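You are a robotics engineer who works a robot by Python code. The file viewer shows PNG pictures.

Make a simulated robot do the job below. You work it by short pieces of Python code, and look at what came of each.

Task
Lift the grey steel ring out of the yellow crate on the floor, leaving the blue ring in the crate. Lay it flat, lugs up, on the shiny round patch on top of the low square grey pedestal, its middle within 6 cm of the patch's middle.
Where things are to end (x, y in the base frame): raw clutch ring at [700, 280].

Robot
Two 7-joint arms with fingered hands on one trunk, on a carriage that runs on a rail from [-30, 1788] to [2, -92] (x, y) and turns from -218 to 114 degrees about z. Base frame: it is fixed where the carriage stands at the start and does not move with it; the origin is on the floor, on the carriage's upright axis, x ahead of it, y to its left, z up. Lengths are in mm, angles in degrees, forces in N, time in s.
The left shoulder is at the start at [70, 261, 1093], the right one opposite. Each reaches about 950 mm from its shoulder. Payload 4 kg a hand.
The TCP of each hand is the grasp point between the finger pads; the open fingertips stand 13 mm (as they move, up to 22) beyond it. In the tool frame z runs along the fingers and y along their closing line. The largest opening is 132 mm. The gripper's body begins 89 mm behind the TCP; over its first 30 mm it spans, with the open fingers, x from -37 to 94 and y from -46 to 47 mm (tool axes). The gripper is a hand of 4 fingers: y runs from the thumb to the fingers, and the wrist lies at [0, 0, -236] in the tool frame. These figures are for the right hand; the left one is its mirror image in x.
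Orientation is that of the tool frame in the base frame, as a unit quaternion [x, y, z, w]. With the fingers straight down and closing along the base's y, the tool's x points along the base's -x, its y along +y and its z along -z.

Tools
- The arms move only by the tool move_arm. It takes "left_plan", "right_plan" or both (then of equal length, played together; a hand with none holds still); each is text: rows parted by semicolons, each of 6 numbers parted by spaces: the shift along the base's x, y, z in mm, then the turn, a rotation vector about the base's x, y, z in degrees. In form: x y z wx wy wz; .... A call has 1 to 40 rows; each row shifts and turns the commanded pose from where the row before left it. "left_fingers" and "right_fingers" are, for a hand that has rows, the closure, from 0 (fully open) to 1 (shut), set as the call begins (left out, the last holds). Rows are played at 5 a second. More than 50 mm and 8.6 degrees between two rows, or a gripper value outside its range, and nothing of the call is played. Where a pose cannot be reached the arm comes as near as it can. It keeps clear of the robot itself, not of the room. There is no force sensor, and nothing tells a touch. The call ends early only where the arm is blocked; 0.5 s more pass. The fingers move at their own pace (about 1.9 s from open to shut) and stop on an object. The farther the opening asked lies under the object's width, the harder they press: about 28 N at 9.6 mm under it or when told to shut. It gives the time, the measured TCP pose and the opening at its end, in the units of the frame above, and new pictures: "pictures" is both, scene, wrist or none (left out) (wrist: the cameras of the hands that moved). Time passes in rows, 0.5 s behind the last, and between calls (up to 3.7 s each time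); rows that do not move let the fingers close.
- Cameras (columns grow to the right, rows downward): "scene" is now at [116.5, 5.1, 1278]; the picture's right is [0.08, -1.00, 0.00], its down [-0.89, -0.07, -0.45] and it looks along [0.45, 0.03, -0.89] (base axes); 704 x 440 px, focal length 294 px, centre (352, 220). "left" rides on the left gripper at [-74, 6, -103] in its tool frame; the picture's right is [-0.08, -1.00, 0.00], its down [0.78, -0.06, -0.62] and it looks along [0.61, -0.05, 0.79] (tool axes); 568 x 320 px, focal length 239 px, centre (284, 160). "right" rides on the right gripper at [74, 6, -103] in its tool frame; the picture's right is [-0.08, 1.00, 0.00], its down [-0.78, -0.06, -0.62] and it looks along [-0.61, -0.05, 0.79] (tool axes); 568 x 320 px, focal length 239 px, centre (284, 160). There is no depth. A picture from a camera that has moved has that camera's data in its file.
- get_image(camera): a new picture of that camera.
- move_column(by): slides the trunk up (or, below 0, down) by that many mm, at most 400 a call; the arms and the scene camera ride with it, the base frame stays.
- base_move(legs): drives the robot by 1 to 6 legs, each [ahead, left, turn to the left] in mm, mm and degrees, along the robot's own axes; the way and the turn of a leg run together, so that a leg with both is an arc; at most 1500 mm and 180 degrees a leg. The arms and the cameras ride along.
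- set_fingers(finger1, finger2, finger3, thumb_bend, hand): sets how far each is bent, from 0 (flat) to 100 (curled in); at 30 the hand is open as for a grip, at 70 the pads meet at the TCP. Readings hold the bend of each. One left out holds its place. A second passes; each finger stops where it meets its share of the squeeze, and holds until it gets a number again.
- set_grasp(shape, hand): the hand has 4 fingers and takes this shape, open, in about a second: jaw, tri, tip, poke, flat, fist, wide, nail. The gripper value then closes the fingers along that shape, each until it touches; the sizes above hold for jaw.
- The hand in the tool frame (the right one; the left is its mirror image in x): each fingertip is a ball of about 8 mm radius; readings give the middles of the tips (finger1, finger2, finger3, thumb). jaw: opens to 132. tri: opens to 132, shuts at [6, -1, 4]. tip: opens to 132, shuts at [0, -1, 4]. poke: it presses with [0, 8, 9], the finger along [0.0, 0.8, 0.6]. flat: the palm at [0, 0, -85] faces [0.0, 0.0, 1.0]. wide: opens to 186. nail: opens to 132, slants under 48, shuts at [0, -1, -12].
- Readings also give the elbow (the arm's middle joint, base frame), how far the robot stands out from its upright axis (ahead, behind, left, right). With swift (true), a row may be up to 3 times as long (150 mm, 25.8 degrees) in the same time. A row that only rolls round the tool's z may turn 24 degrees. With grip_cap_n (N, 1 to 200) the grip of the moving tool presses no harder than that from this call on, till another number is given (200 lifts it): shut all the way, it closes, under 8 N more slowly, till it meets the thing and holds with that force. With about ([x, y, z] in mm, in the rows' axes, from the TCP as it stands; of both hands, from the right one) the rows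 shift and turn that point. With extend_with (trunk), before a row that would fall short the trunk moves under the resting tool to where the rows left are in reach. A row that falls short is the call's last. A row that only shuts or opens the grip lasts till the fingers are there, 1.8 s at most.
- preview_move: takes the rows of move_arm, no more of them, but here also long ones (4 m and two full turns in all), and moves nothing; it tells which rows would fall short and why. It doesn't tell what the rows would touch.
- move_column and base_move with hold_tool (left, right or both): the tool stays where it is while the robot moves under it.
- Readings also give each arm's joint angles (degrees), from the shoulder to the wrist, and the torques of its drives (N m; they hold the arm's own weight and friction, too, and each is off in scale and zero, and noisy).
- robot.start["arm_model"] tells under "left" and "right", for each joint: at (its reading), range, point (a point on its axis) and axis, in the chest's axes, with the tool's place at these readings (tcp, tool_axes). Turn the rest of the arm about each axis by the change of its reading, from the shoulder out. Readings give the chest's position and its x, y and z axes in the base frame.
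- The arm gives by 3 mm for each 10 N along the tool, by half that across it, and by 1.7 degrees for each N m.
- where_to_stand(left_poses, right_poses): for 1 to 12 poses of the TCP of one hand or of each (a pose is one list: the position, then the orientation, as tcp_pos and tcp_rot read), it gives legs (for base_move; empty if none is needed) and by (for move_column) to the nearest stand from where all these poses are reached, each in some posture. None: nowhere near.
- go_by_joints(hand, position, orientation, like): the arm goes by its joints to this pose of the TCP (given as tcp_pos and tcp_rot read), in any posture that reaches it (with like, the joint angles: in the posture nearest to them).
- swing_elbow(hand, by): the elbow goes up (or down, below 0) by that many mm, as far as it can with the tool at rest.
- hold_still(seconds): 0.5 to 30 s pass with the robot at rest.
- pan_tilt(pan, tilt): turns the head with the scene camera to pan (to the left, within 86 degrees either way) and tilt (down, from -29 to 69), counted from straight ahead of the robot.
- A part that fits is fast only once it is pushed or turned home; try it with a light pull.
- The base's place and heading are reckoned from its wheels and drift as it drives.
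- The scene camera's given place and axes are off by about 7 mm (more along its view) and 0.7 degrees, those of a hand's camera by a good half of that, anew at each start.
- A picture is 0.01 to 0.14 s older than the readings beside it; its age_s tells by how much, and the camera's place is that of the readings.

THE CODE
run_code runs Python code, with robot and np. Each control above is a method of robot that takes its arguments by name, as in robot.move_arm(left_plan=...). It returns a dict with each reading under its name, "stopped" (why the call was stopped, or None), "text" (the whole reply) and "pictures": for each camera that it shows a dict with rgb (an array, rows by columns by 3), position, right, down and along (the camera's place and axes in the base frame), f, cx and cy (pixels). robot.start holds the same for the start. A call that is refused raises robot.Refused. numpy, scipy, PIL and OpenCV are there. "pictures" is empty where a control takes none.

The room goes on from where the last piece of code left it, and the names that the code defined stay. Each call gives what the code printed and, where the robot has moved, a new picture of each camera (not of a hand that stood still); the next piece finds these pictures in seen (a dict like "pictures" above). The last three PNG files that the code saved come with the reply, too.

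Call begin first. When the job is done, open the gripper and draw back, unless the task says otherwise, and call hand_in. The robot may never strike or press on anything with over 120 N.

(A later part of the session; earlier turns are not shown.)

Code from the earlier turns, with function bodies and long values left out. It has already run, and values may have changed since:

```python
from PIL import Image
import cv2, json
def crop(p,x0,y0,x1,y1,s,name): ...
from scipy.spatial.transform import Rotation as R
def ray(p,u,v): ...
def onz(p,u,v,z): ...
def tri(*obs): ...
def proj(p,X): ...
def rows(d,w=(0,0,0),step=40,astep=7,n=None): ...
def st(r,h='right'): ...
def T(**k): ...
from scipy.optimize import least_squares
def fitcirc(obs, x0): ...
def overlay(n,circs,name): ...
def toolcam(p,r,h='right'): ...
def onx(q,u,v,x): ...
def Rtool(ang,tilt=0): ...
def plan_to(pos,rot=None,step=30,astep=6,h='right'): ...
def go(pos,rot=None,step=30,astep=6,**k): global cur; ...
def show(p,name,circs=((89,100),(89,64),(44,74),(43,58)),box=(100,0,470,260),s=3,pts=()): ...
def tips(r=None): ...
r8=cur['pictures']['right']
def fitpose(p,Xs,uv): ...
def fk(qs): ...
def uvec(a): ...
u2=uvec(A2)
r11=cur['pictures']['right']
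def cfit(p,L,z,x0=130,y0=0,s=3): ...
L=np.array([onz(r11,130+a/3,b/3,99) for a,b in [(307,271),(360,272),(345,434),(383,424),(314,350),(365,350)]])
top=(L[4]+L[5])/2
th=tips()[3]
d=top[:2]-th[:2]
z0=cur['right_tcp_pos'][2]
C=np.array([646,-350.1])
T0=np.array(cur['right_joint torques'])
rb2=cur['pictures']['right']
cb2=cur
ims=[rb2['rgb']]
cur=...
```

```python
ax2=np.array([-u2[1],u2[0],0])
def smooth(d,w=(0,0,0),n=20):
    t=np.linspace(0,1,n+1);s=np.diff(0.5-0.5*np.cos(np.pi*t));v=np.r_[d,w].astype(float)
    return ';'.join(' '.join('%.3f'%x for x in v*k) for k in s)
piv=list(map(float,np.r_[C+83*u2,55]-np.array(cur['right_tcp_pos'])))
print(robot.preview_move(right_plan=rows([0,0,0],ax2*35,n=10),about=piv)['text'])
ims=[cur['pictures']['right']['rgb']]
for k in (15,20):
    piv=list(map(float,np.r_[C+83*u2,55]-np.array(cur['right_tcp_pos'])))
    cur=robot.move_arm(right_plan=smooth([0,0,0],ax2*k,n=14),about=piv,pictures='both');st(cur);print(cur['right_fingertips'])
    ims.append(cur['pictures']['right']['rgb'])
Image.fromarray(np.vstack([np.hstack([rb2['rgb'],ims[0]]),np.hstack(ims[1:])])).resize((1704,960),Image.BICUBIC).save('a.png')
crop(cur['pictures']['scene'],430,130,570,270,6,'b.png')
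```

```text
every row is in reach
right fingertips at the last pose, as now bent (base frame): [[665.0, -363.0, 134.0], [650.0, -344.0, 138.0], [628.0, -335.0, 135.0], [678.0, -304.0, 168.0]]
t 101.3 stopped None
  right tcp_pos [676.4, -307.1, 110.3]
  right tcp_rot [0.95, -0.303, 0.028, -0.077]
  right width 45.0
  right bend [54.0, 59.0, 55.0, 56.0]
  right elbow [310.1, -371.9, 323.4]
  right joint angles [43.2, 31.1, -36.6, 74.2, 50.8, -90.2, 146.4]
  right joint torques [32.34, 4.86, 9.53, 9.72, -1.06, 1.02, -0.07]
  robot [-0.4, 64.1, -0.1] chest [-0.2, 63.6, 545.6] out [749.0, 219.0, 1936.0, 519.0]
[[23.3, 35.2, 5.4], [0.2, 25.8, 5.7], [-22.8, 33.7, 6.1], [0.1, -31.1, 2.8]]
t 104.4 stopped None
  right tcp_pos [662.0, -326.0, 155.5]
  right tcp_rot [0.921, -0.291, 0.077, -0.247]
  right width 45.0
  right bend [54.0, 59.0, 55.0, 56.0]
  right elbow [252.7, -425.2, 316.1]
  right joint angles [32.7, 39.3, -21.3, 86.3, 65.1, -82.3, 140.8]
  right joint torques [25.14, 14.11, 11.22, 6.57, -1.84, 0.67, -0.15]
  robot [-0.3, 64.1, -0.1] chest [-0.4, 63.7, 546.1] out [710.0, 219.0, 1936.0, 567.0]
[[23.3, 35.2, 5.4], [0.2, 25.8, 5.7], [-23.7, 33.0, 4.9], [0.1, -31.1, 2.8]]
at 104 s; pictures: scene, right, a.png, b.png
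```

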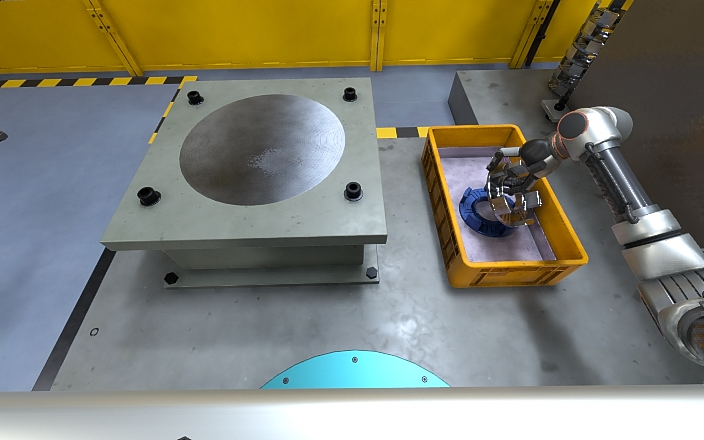

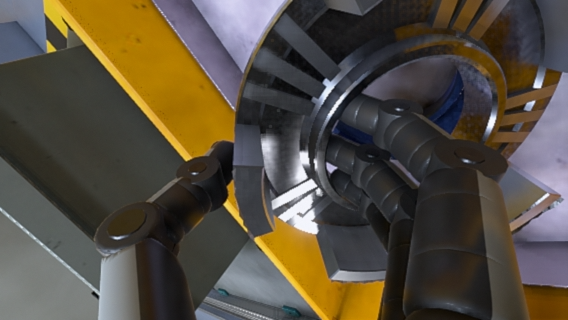

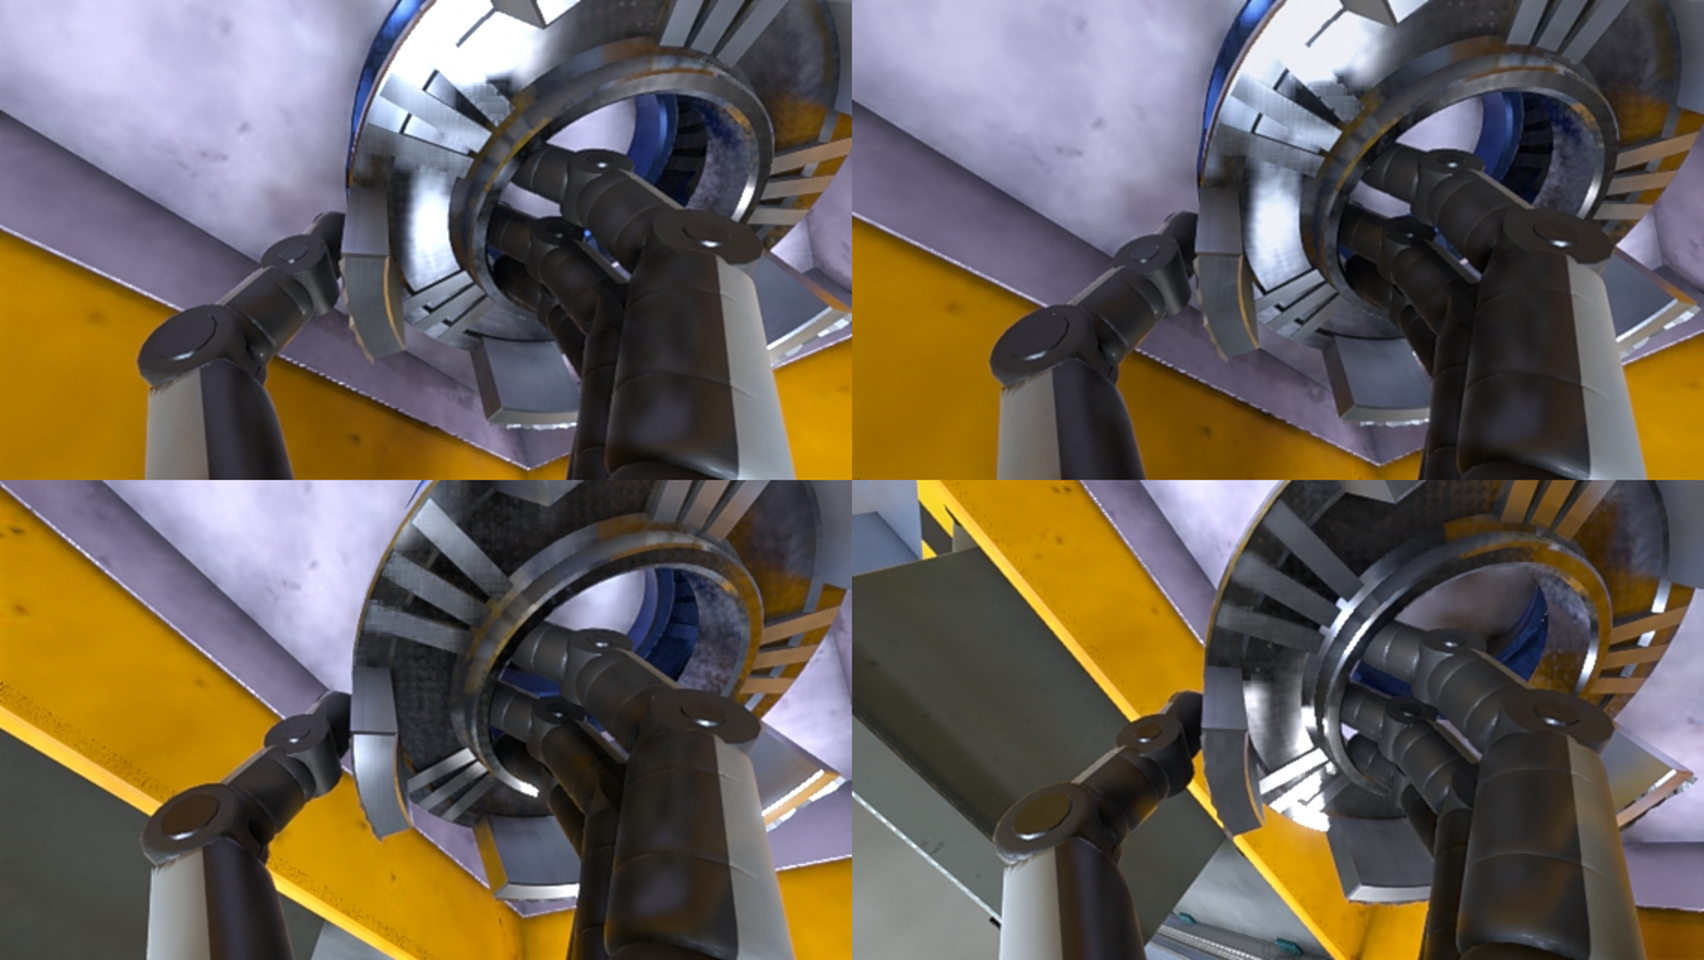

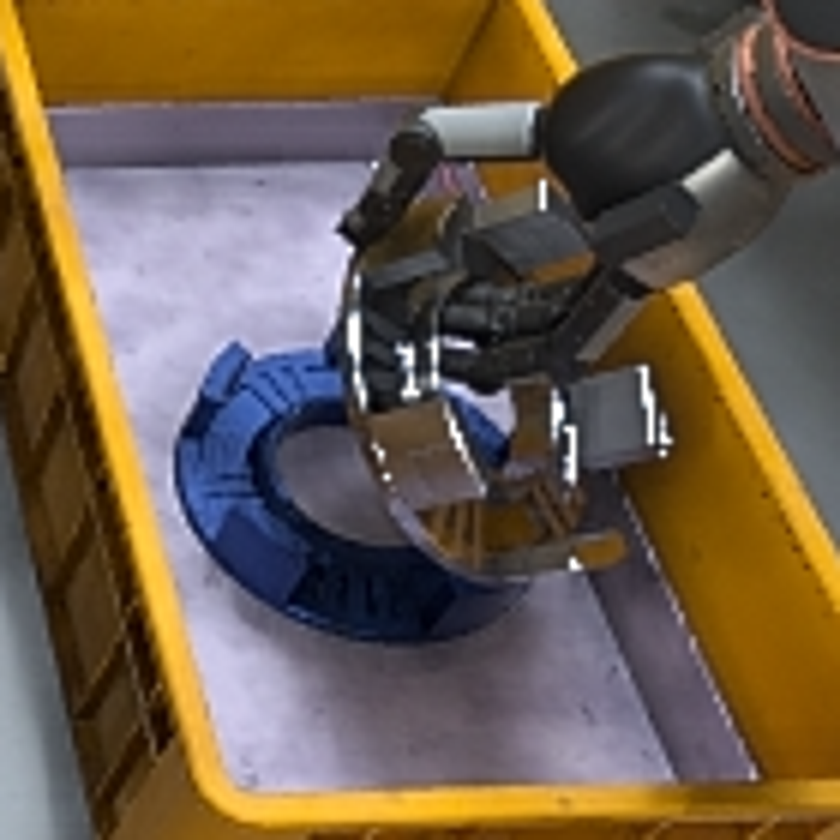

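```python
sA=cb2['pictures']['scene'];sB=cur['pictures']['scene']
cur=robot.move_arm(right_plan=smooth([0,0,12],n=6)+';'+smooth([8,35,15],n=8),pictures='both');st(cur);print(cur['right_fingertips'])
sC=cur['pictures']['scene']
def cr(p): return cv2.resize(p['rgb'][115:300,410:600],None,fx=3,fy=3,interpolation=cv2.INTER_CUBIC)
Image.fromarray(np.hstack([cr(sA),cr(sB),cr(sC)])).save('a.png')
def shift(p,q,box):
    x0,y0,x1,y1=box
    a=cv2.cvtColor(p['rgb'][y0:y1,x0:x1],cv2.COLOR_RGB2GRAY).astype(np.float32);b=cv2.cvtColor(q['rgb'][y0:y1,x0:x1],cv2.COLOR_RGB2GRAY).astype(np.float32)
    W=np.eye(2,3,dtype=np.float32);cc,W=cv2.findTransformECC(a,b,W,cv2.MOTION_TRANSLATION);return W[:,2].round(2).tolist()
for nm,box in [('ped',(330,170,395,290)),('crate near left',(435,245,490,295)),('crate far left',(412,120,450,160)),('blue',(452,205,485,240))]:
    print(nm,shift(sA,sB,box),shift(sA,sC,box))
```

```text
t 107.7 stopped None
  right tcp_pos [669.6, -294.9, 180.7]
  right tcp_rot [0.922, -0.293, 0.078, -0.241]
  right width 46.1
  right bend [52.0, 56.0, 52.0, 57.0]
  right elbow [262.6, -411.3, 313.8]
  right joint angles [34.9, 37.4, -22.8, 89.9, 62.7, -85.1, 146.5]
  right joint torques [32.03, 9.38, 11.31, 10.91, -0.83, 1.41, -0.02]
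  robot [-0.4, 64.1, -0.1] chest [-0.0, 63.5, 546.1] out [718.0, 219.0, 1936.0, 558.0]
[[23.1, 38.2, 5.8], [0.3, 29.5, 6.5], [-22.8, 37.3, 6.9], [0.0, -27.6, 2.7]]
ped [-0.0, -0.11999999731779099] [-0.05999999865889549, -0.20999999344348907]
crate near left [0.1899999976158142, -0.09000000357627869] [0.4699999988079071, 0.12999999523162842]
crate far left [0.23999999463558197, -0.25999999046325684] [0.3400000035762787, -0.6600000262260437]
blue [1.9199999570846558, 0.8999999761581421] [0.9300000071525574, 0.3199999928474426]
at 108 s; pictures: scene, right, a.png
```

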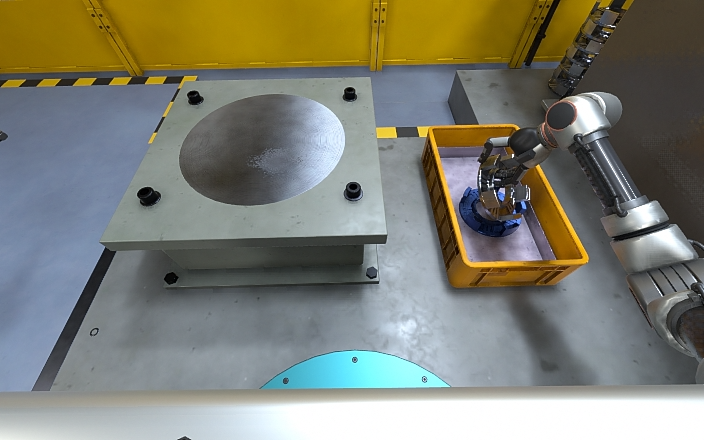

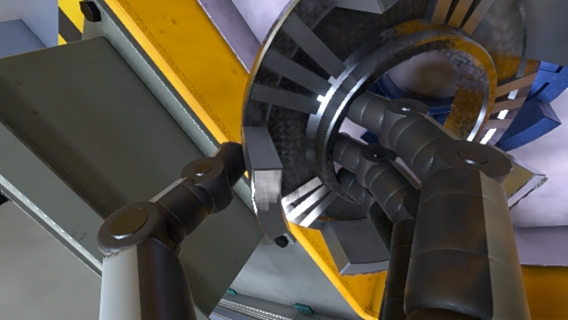

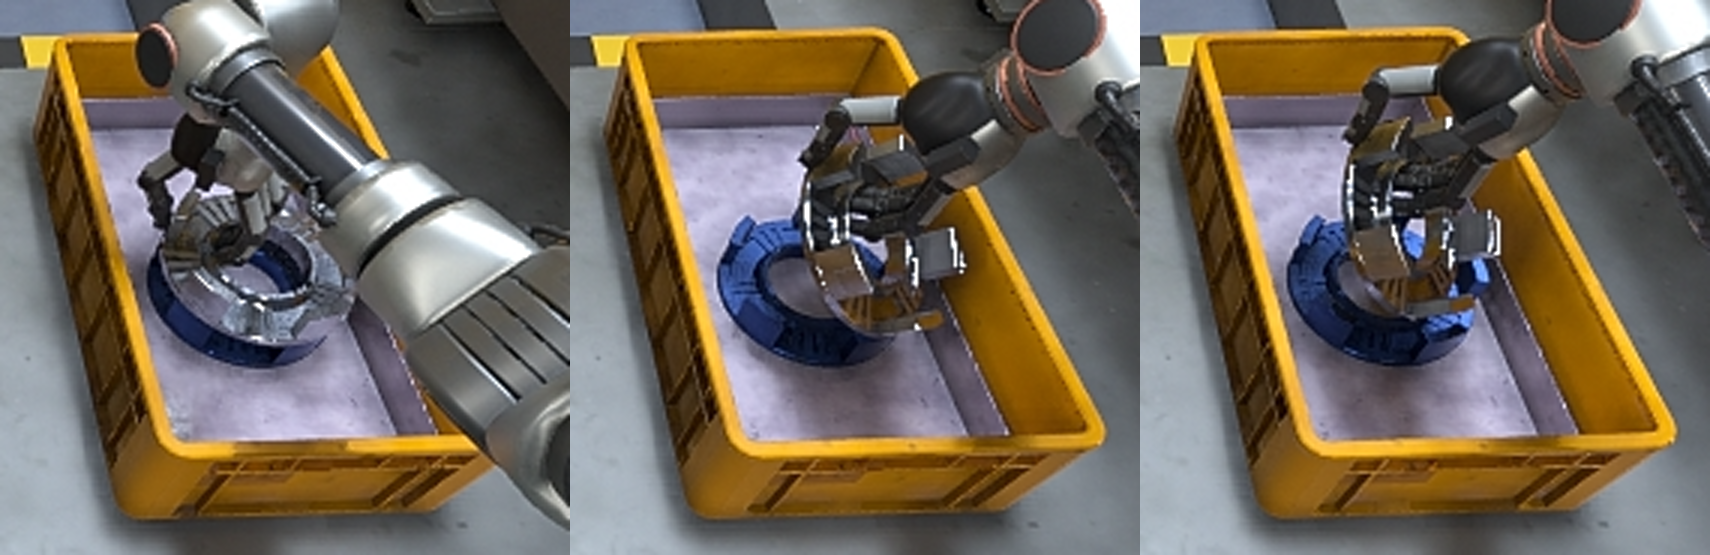

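```python
p1=cur['pictures']['right']
cur=robot.hold_still(seconds=3);print(cur['right_tcp_pos'],cur['right_fingertips'],cur['right_joint torques'])
p2=robot.get_image(camera='right')['pictures']['right']
print(shift(p1,p2,(240,100,320,230)),shift(p1,p2,(400,0,520,100)))
Image.fromarray(p2['rgb'][0:320,180:568]).resize((388*3,960),Image.BICUBIC).save('a.png')
Image.fromarray(rb2['rgb'][0:320,180:568]).resize((388*3,960),Image.BICUBIC).save('b.png')
crop(robot.get_image(camera='scene')['pictures']['scene'],440,110,560,250,7,'c.png')
```

```text
[669.4, -295.0, 180.7] [[23.1, 38.2, 5.8], [0.3, 29.5, 6.5], [-22.8, 37.3, 6.9], [0.0, -27.6, 2.7]] [31.87, 9.17, 12.03, 10.67, -0.81, 1.52, -0.02]
[-0.019999999552965164, -0.009999999776482582] [-0.14000000059604645, -0.05999999865889549]
at 111 s; pictures: scene, a.png, b.png, c.png
```

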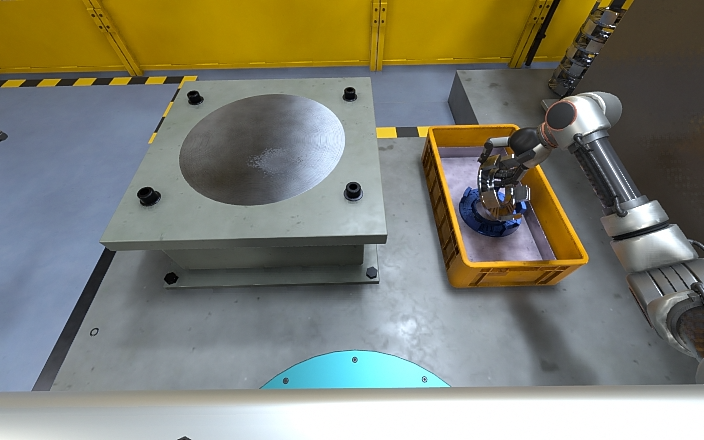

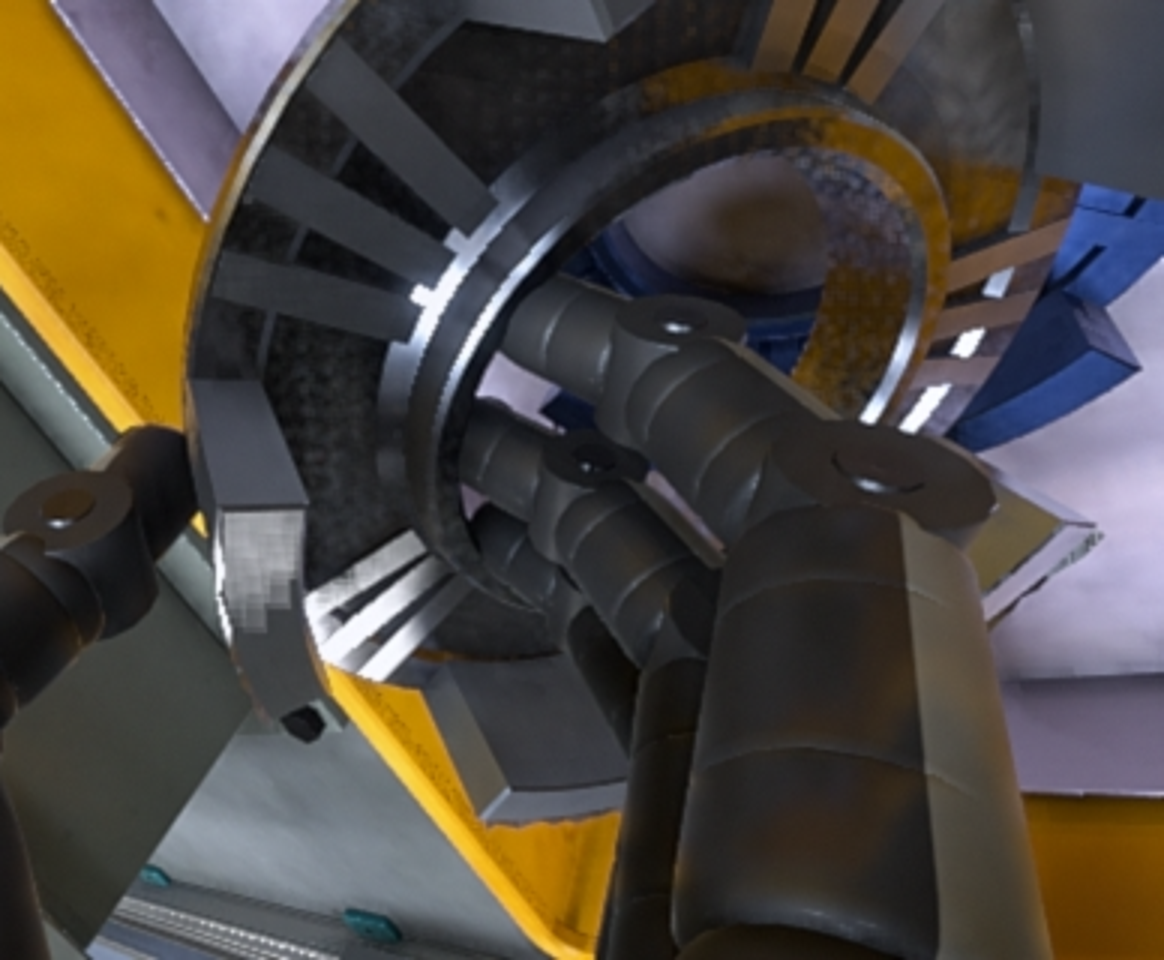

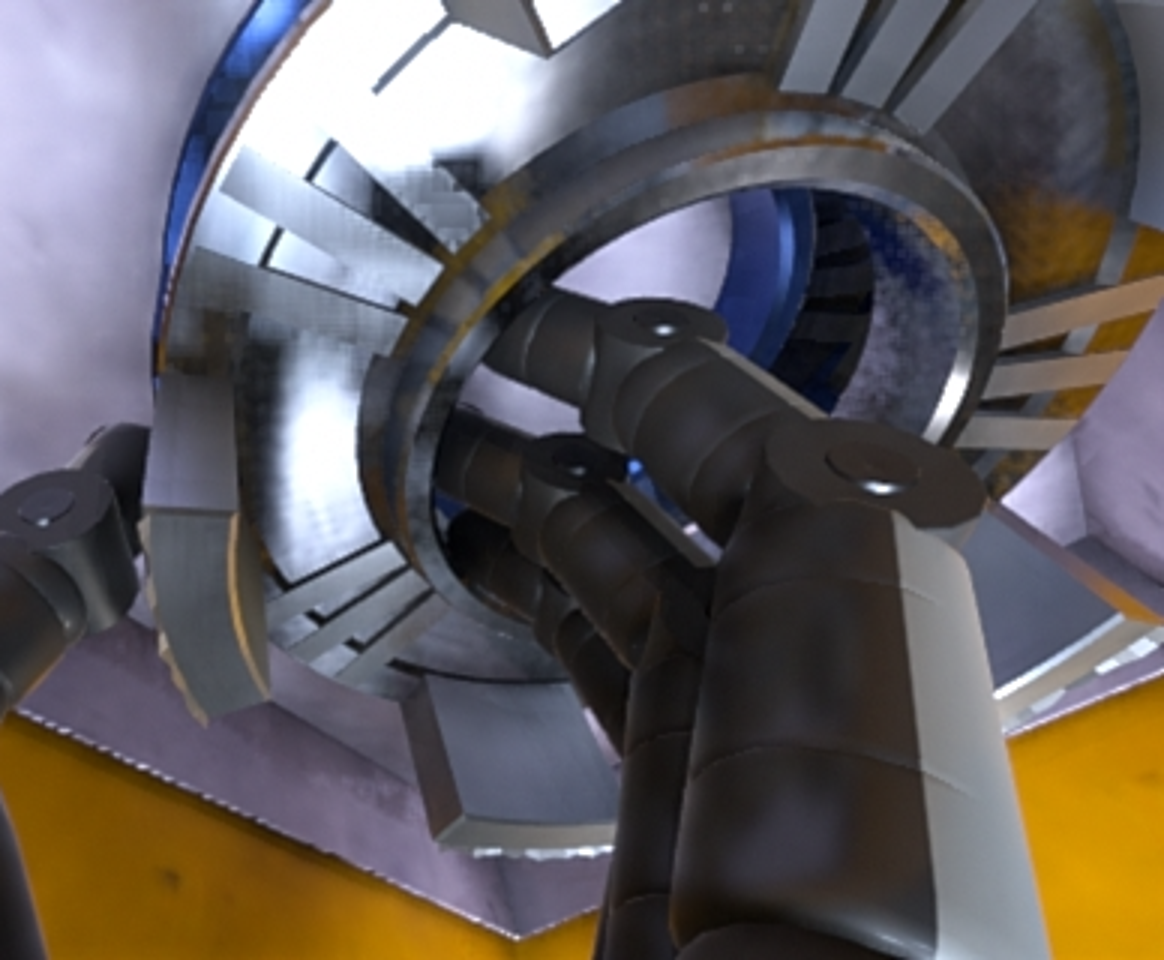

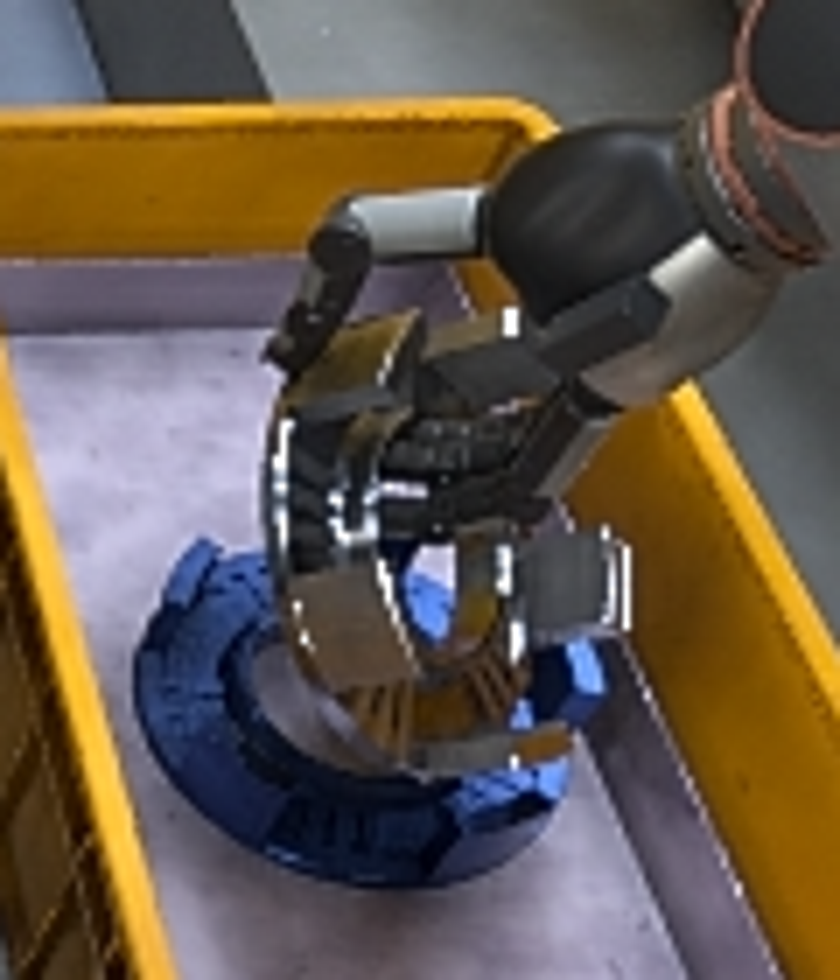

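```python
M2=[((150,510),(220,510),99.5),((237,513),(305,507),99.5),((270,697),(332,695),99.5),((205,724),(272,722),99.5),((440,842),(482,822),99.5),((465,818),(510,790),99.5),
((780,90),(752,68),66),((925,132),(868,103),66),((160,372),(190,378),64),((548,55),(607,40),99.5),((1130,218),(1040,175),64),((1120,615),(1062,520),99.5),((390,540),(414,530),66)]
Xs2=np.array([onz(rb2,180+a[0]/3,a[1]/3,z) for a,b,z in M2])
Cc=np.r_[C+2*u2,58.5]
def fit2(p,uv,idx=None):
    X=Xs2 if idx is None else Xs2[idx]
    def res(a): return (proj(p,R.from_rotvec(a[3:],degrees=True).apply(X-Cc)+Cc+a[:3])-uv).ravel()
    # start: rigid with the camera
    Ra=np.c_[p['right'],p['down'],p['along']]@np.c_[rb2['right'],rb2['down'],rb2['along']].T
    Ra=R.from_matrix(Ra);t0=Ra.apply(Cc-rb2['position'])+p['position']-Cc
    f=least_squares(res,np.r_[t0,Ra.as_rotvec(degrees=True)])
    Rr=R.from_rotvec(f.x[3:],degrees=True)
    rel=(Ra.inv()*Rr).as_rotvec(degrees=True)
    print('err',np.abs(f.fun).max().round(2),'rot',f.x[3:],'about ax2',(f.x[3:]@ax2).round(1),'in hand',rel,(rel@ax2).round(1),'centre',Cc+f.x[:3])
    return Rr,Cc+f.x[:3]
Rr,cen=fit2(p2,np.array([[180+b[0]/3,b[1]/3] for _,b,_ in M2]))
print('tips in ring frame now\n',Rr.inv().apply(tips()-cen));print('at grip\n',tips(cb2)-Cc)
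```

```text
err 1.62 rot [ 35.3 -24.7   1.1] about ax2 43.0 in hand [ 6.8 -4.   1.1] 7.9 centre [ 642.5 -329.8  128.2]
tips in ring frame now
 [[37.4  9.2 12.2]
 [23.9 29.3  9.2]
 [ 0.7 36.8 10.4]
 [57.1 74.9 -0.8]]
at grip
 [[35.6 10.7  5.9]
 [22.  31.5  4. ]
 [-1.2 38.8  4.9]
 [54.6 78.4 -0. ]]
at 111 s; pictures: none, as the robot has not moved
```

```python
def inhand(pa,pb):
    out=[]
    for box in [(245,150,295,245),(290,40,360,130),(410,10,500,60)]:
        try: out.append(shift(pa,pb,box))
        except Exception as e: out.append(None)
    return [None if o is None else np.round(o,1).tolist() for o in out]
def zoom(ps,name='a.png'):
    Image.fromarray(np.hstack([cv2.resize(p['rgb'][0:320,200:568],None,fx=2,fy=2,interpolation=cv2.INTER_CUBIC) for p in ps])).save(name)
piv=list(map(float,cen-np.array(cur['right_tcp_pos'])))
cur=robot.move_arm(right_plan=smooth([0,5,25],ax2*12,n=16),about=piv,pictures='both');st(cur);print(cur['right_fingertips'])
p3=cur['pictures']['right'];print(inhand(p2,p3))
cur=robot.move_arm(right_plan=smooth([0,0,25],n=5)+';'+smooth([0,0,-20],n=4),pictures='both');print(cur['right_tcp_pos'],cur['right_fingertips'])
p4=cur['pictures']['right'];print(inhand(p3,p4))
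zoom([p3,p4])
```

```text
t 114.8 stopped None
  right tcp_pos [660.8, -298.8, 214.1]
  right tcp_rot [0.893, -0.285, 0.107, -0.332]
  right width 46.7
  right bend [51.0, 56.0, 52.0, 57.0]
  right elbow [240.5, -431.5, 309.3]
  right joint angles [29.5, 39.7, -13.9, 94.8, 70.6, -80.7, 143.6]
  right joint torques [29.88, 10.93, 12.94, 11.09, 0.08, 2.23, 0.03]
  robot [-0.4, 64.1, -0.1] chest [0.1, 63.4, 545.8] out [699.0, 218.0, 1936.0, 572.0]
[[23.2, 38.1, 6.1], [0.2, 31.0, 7.0], [-23.0, 38.7, 7.5], [0.4, -26.7, 1.9]]
[[2.6, 14.9], [1.2, 0.3], [0.7, -0.7]]
[661.8, -298.0, 218.9] [[23.2, 38.1, 6.1], [0.2, 31.0, 7.0], [-23.0, 38.7, 7.5], [0.4, -26.7, 1.9]]
[[0.2, -0.1], [-0.0, -0.1], [-0.0, -0.3]]
at 117 s; pictures: scene, right, a.png
```

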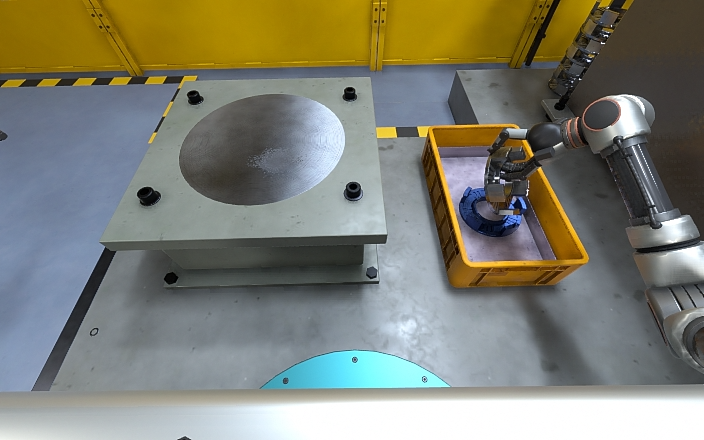

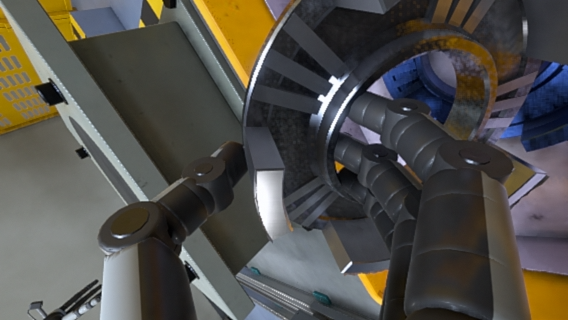

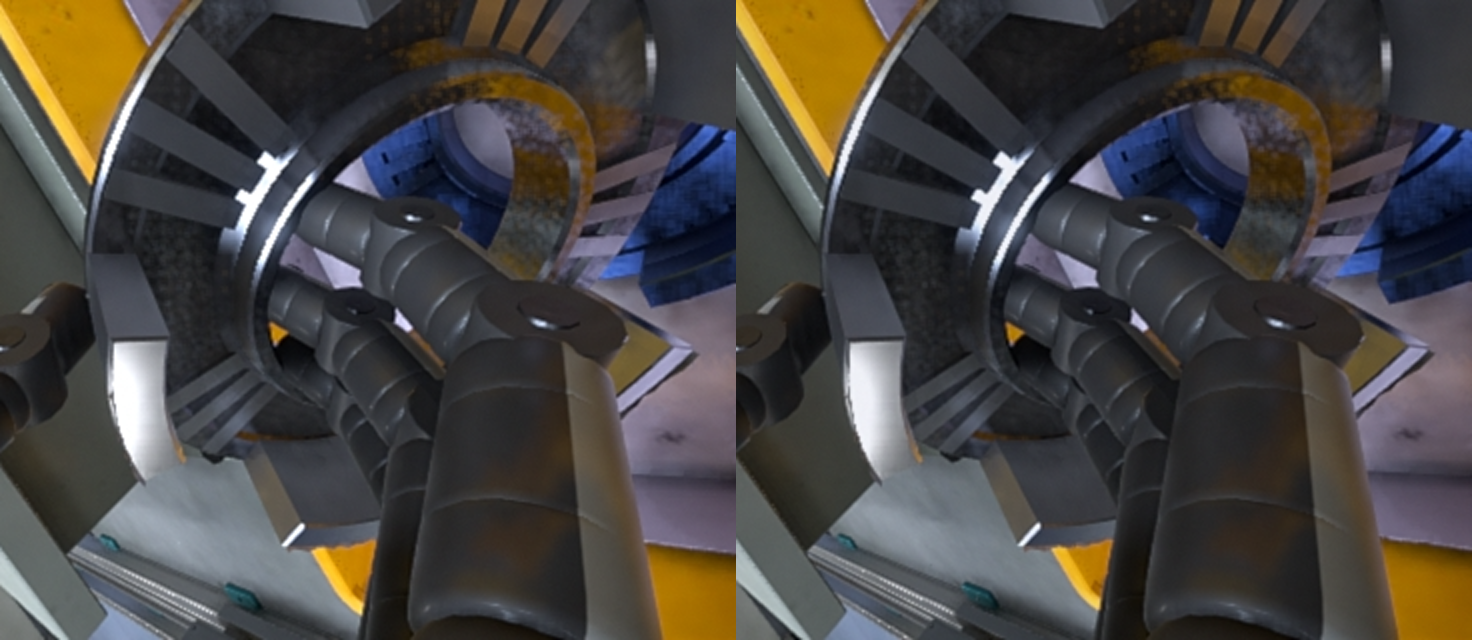

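```python
cur=robot.base_move(legs=[[0,140,0]],hold_tool='right');st(cur);print(cur['right_fingertips'])
p5=robot.get_image(camera='right')['pictures']['right'];print(inhand(p4,p5))
if cur['right_width']>43:
    cur=robot.move_column(by=100,hold_tool='right');st(cur)
    print(robot.preview_move(right_plan=rows([-20,30,200])+';'+rows([0,400,0],[0,0,35],n=10))['text'])
    cur=robot.move_arm(right_plan=smooth([-20,30,200],n=24),pictures='both');st(cur);print(cur['right_fingertips'])
    p6=cur['pictures']['right'];print(inhand(p4,p6));zoom([p4,p6])
```

```text
t 120.3 stopped None
  right tcp_pos [661.1, -299.2, 216.9]
  right tcp_rot [0.893, -0.285, 0.107, -0.332]
  right width 46.7
  right bend [51.0, 56.0, 52.0, 57.0]
  right elbow [246.2, -320.4, 352.0]
  right joint angles [36.1, 45.9, -9.9, 74.2, 79.4, -85.0, 124.6]
  right joint torques [30.71, 14.83, 12.07, 10.82, 0.87, 1.74, 0.0]
  robot [-0.1, 204.5, 0.1] chest [-3.2, 204.2, 545.9] out [701.0, 219.0, 1796.0, 682.0]
[[23.2, 38.1, 6.1], [0.2, 31.0, 7.0], [-23.0, 38.7, 7.5], [0.4, -26.7, 1.9]]
[[1.2, 1.7], [-0.0, -0.0], [-0.9, -0.2]]
t 122.5 stopped None
  right tcp_pos [660.2, -298.3, 216.5]
  right tcp_rot [0.893, -0.285, 0.108, -0.332]
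  right width 46.8
  right bend [51.0, 56.0, 52.0, 57.0]
  right elbow [253.5, -297.1, 427.7]
  right joint angles [34.2, 41.0, -11.7, 62.6, 77.4, -78.0, 113.6]
  right joint torques [31.51, 15.42, 10.32, 11.33, 1.05, 1.17, 0.01]
  robot [-0.1, 204.6, 0.1] chest [-2.4, 203.3, 644.5] out [701.0, 218.0, 1796.0, 686.0]
every row is in reach
right fingertips at the last pose, as now bent (base frame): [[664.0, 105.0, 387.0], [641.0, 112.0, 391.0], [618.0, 106.0, 387.0], [641.0, 152.0, 433.0]]
t 127.4 stopped None
  right tcp_pos [640.4, -269.5, 417.2]
  right tcp_rot [0.893, -0.285, 0.108, -0.332]
  right width 46.8
  right bend [51.0, 56.0, 51.0, 57.0]
  right elbow [233.4, -342.5, 466.4]
  right joint angles [36.7, 49.6, -6.3, 89.9, 82.2, -92.1, 139.2]
  right joint torques [29.5, 14.7, 12.84, 9.29, 0.53, 2.13, -0.04]
  robot [-0.1, 204.6, 0.1] chest [-2.4, 203.3, 644.4] out [681.0, 218.0, 1796.0, 651.0]
[[23.2, 38.1, 6.1], [0.2, 31.0, 7.0], [-23.0, 38.7, 7.5], [0.4, -26.7, 1.9]]
[[2.2, 0.2], [-0.3, -0.5], [-2.8, -1.4]]
at 127 s; pictures: scene, right, left, a.png
```

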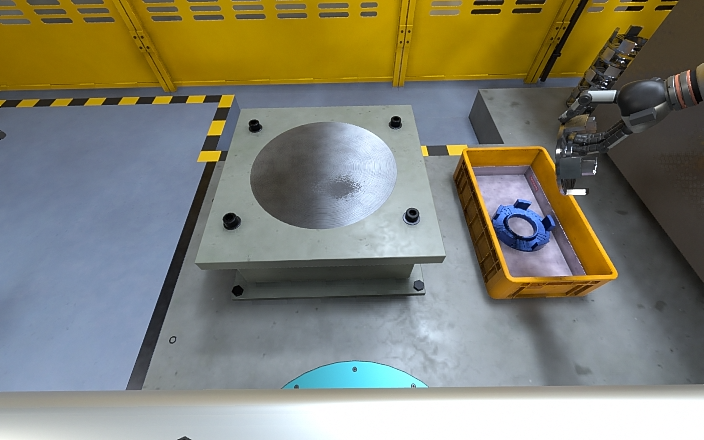

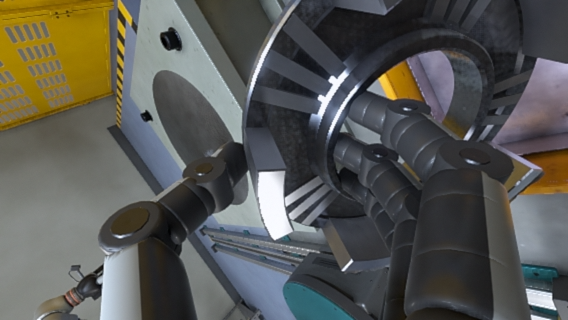

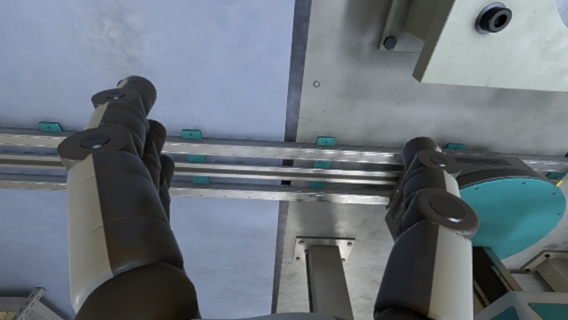

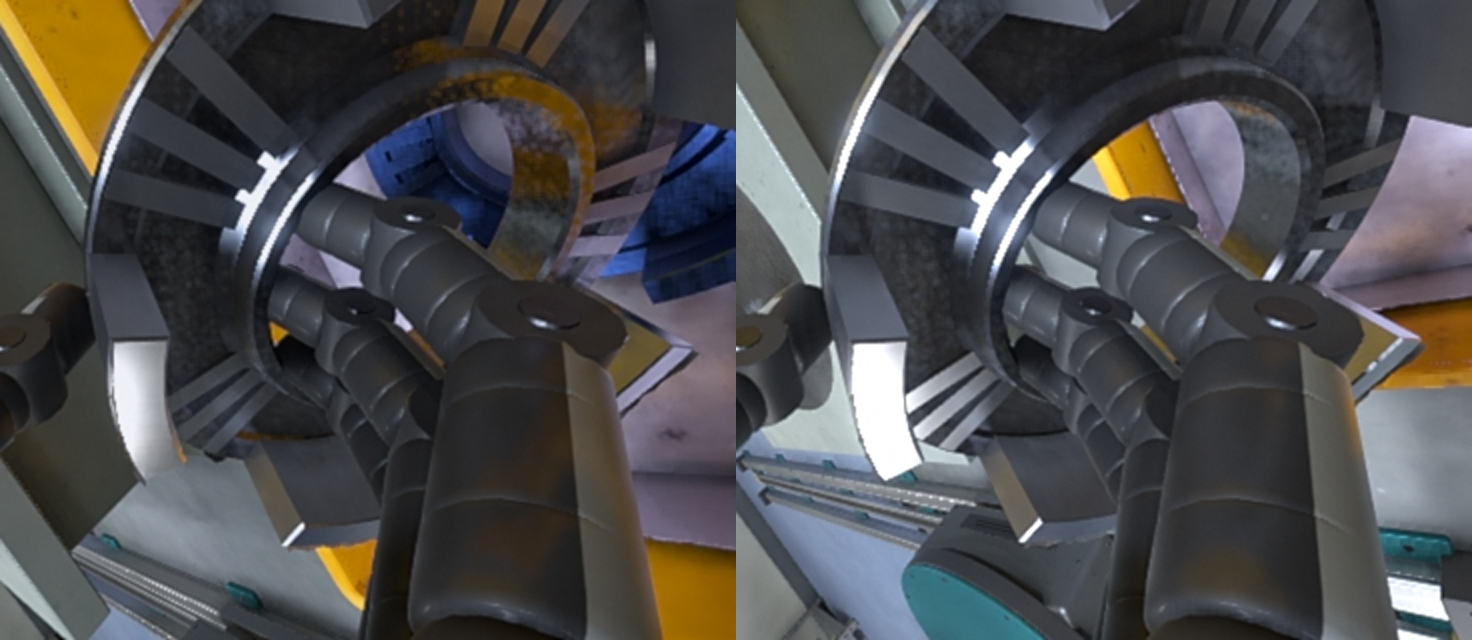

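```python
pl=smooth([0,0,20],ax2*17,n=12)
print(robot.preview_move(right_plan=pl+';'+rows([20,450,0],[0,0,35],n=10))['text'])
cur=robot.move_arm(right_plan=pl,pictures='both');st(cur);print(cur['right_fingertips'])
p7=cur['pictures']['right'];zoom([p6,p7])
```

```text
every row is in reach
right fingertips at the last pose, as now bent (base frame): [[684.0, 165.0, 401.0], [661.0, 170.0, 408.0], [638.0, 167.0, 401.0], [661.0, 197.0, 459.0]]
t 130.5 stopped None
  right tcp_pos [641.1, -269.5, 436.5]
  right tcp_rot [0.833, -0.269, 0.148, -0.461]
  right width 47.2
  right bend [51.0, 55.0, 51.0, 58.0]
  right elbow [214.3, -337.8, 441.6]
  right joint angles [29.7, 47.7, 5.5, 88.7, 92.0, -86.0, 133.3]
  right joint torques [29.29, 16.15, 12.7, 10.64, 2.11, 2.84, 0.03]
  robot [-0.1, 204.6, 0.1] chest [-2.4, 203.3, 644.3] out [670.0, 218.0, 1796.0, 690.0]
[[22.8, 40.4, 6.0], [0.2, 31.8, 7.0], [-23.0, 38.7, 6.4], [-0.2, -25.9, 1.8]]
at 131 s; pictures: scene, right, a.png
```

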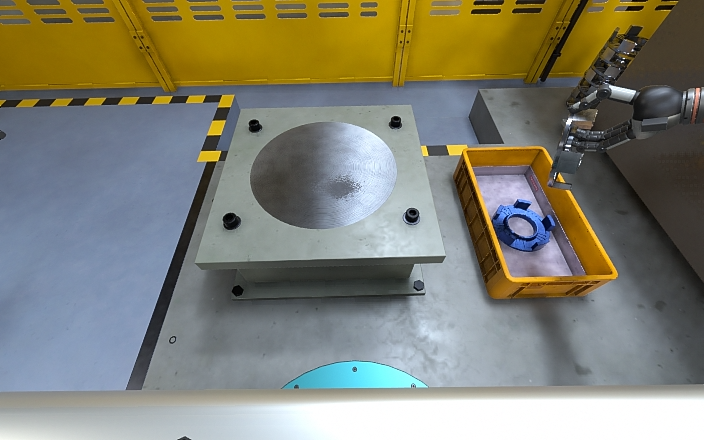

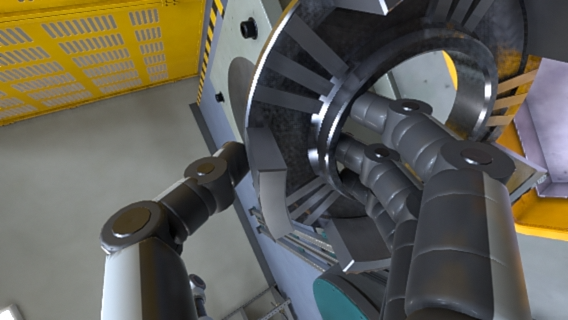

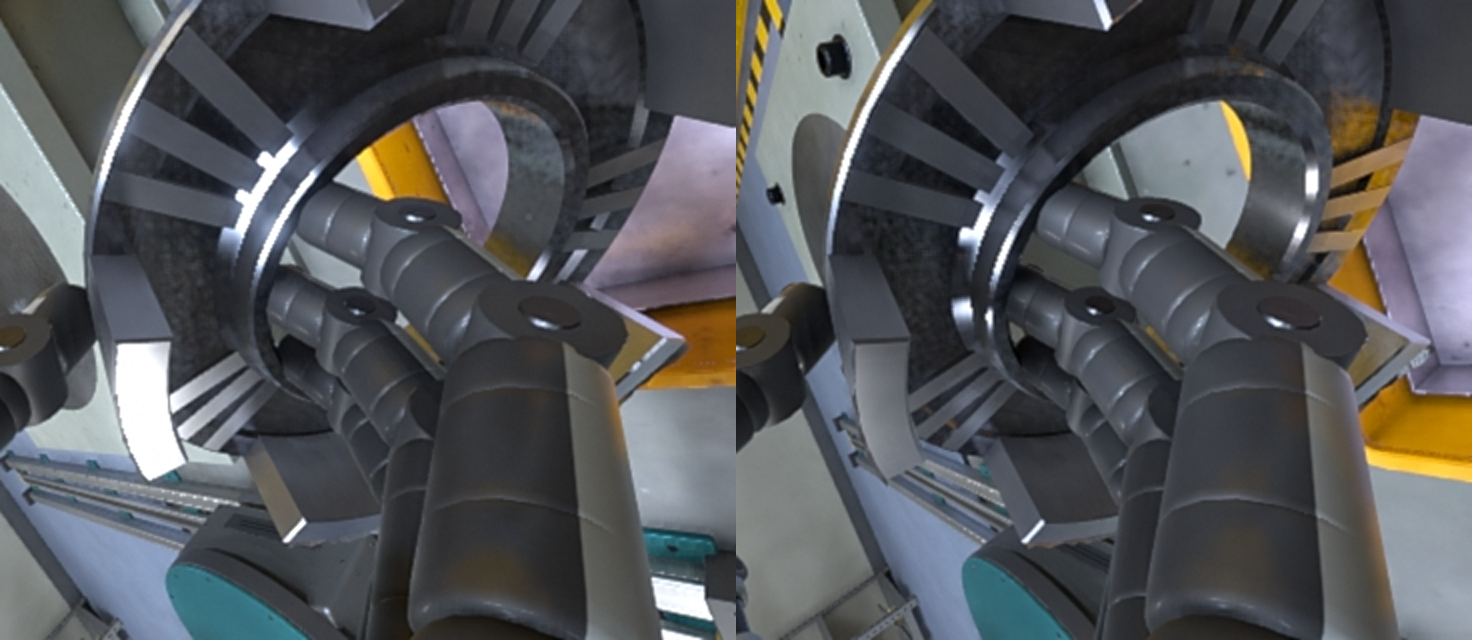

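```python
cur=robot.move_arm(right_plan=smooth([20,450,0],[0,0,35],n=36),pictures='both');st(cur);print(cur['right_fingertips'])
p8=cur['pictures']['right'];zoom([p7,p8])
```

```text
t 138.2 stopped None
  right tcp_pos [659.0, 180.3, 438.5]
  right tcp_rot [0.876, -0.004, 0.006, -0.482]
  right width 47.7
  right bend [51.0, 55.0, 51.0, 58.0]
  right elbow [364.1, -139.9, 433.4]
  right joint angles [49.9, 14.7, -28.7, 88.9, 82.6, -85.0, 137.8]
  right joint torques [36.57, -2.87, 11.54, 11.15, 1.86, 3.14, -0.04]
  robot [-0.1, 204.6, 0.1] chest [-2.6, 205.0, 644.9] out [762.0, 218.0, 1796.0, 508.0]
[[22.8, 40.4, 6.0], [0.2, 31.8, 7.0], [-23.0, 38.7, 6.4], [-0.2, -25.9, 1.8]]
at 138 s; pictures: scene, right, a.png
```

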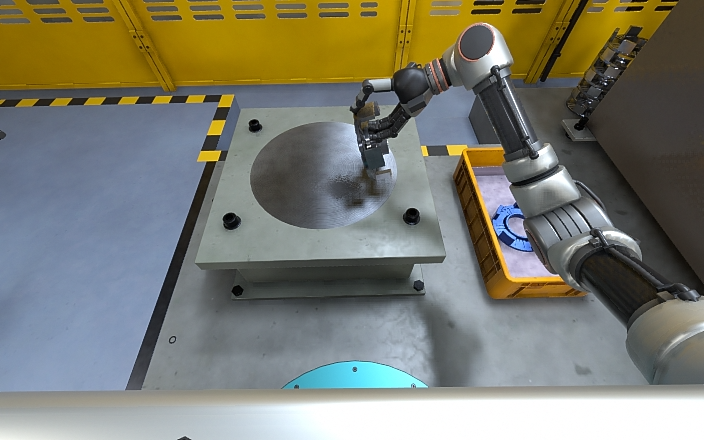

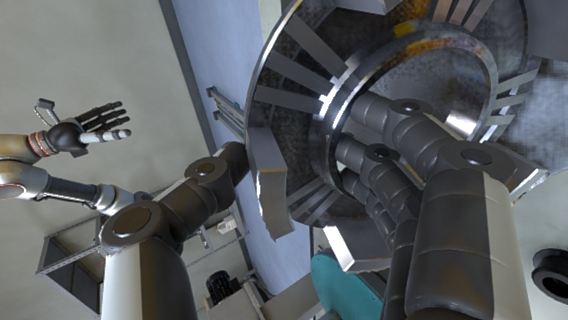

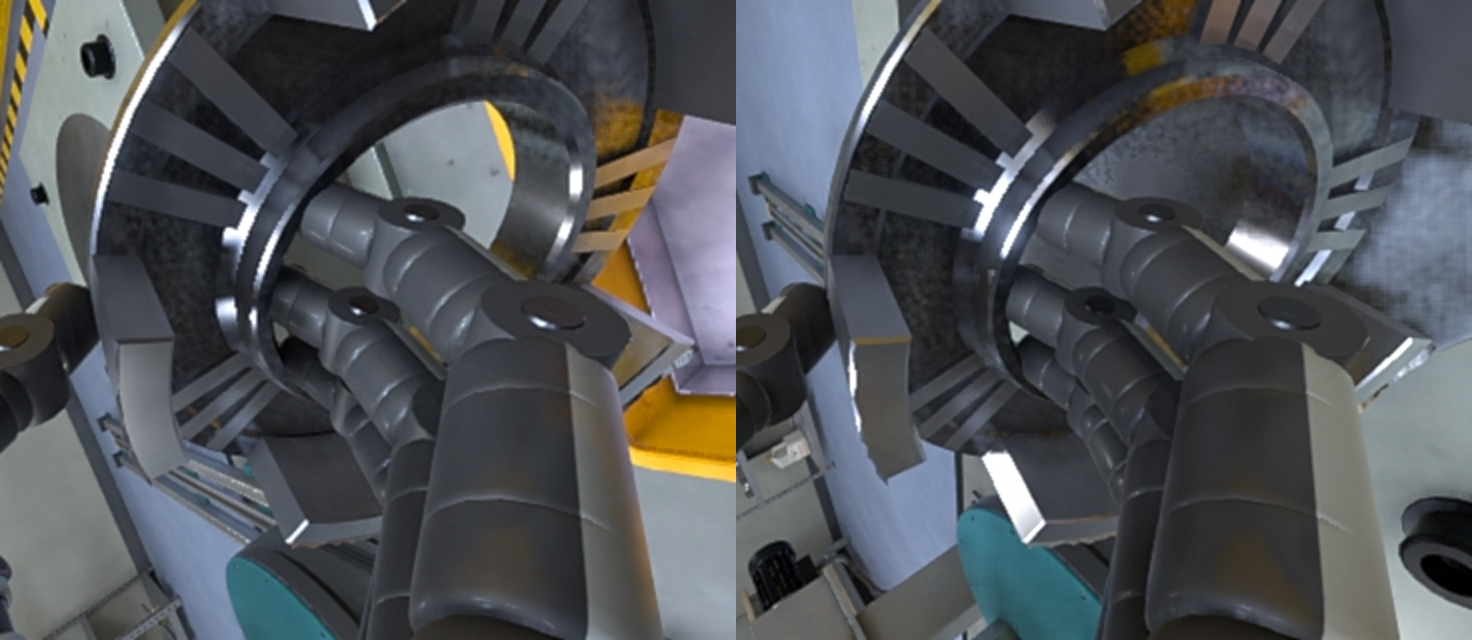

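```python
sP1=cur['pictures']['scene']
cur=robot.base_move(legs=[[0,290,0]],hold_tool='right');st(cur);print(cur['right_fingertips'])
sP2=robot.get_image(camera='scene')['pictures']['scene']
p9=robot.get_image(camera='right')['pictures']['right']
Image.fromarray(p9['rgb'][0:320,180:568]).resize((388*3,960),Image.BICUBIC).save('a.png')
crop(sP1,180,90,460,280,4,'b.png');crop(sP2,280,70,580,280,4,'c.png')
```

```text
t 144.5 stopped None
  right tcp_pos [659.7, 180.8, 437.8]
  right tcp_rot [0.875, -0.007, 0.003, -0.484]
  right width 47.7
  right bend [51.0, 55.0, 51.0, 58.0]
  right elbow [325.4, 28.5, 480.6]
  right joint angles [52.9, 34.8, -15.4, 70.5, 98.6, -103.4, 115.0]
  right joint torques [36.05, 6.01, 10.52, 9.64, 3.03, 1.68, -0.05]
  robot [-8.5, 499.1, -0.4] chest [-6.4, 496.8, 644.0] out [769.0, 219.0, 1504.0, 801.0]
[[22.8, 40.4, 6.0], [0.2, 31.8, 7.0], [-23.0, 38.7, 6.4], [-0.2, -25.9, 1.8]]
at 145 s; pictures: scene, left, a.png, b.png, c.png
```

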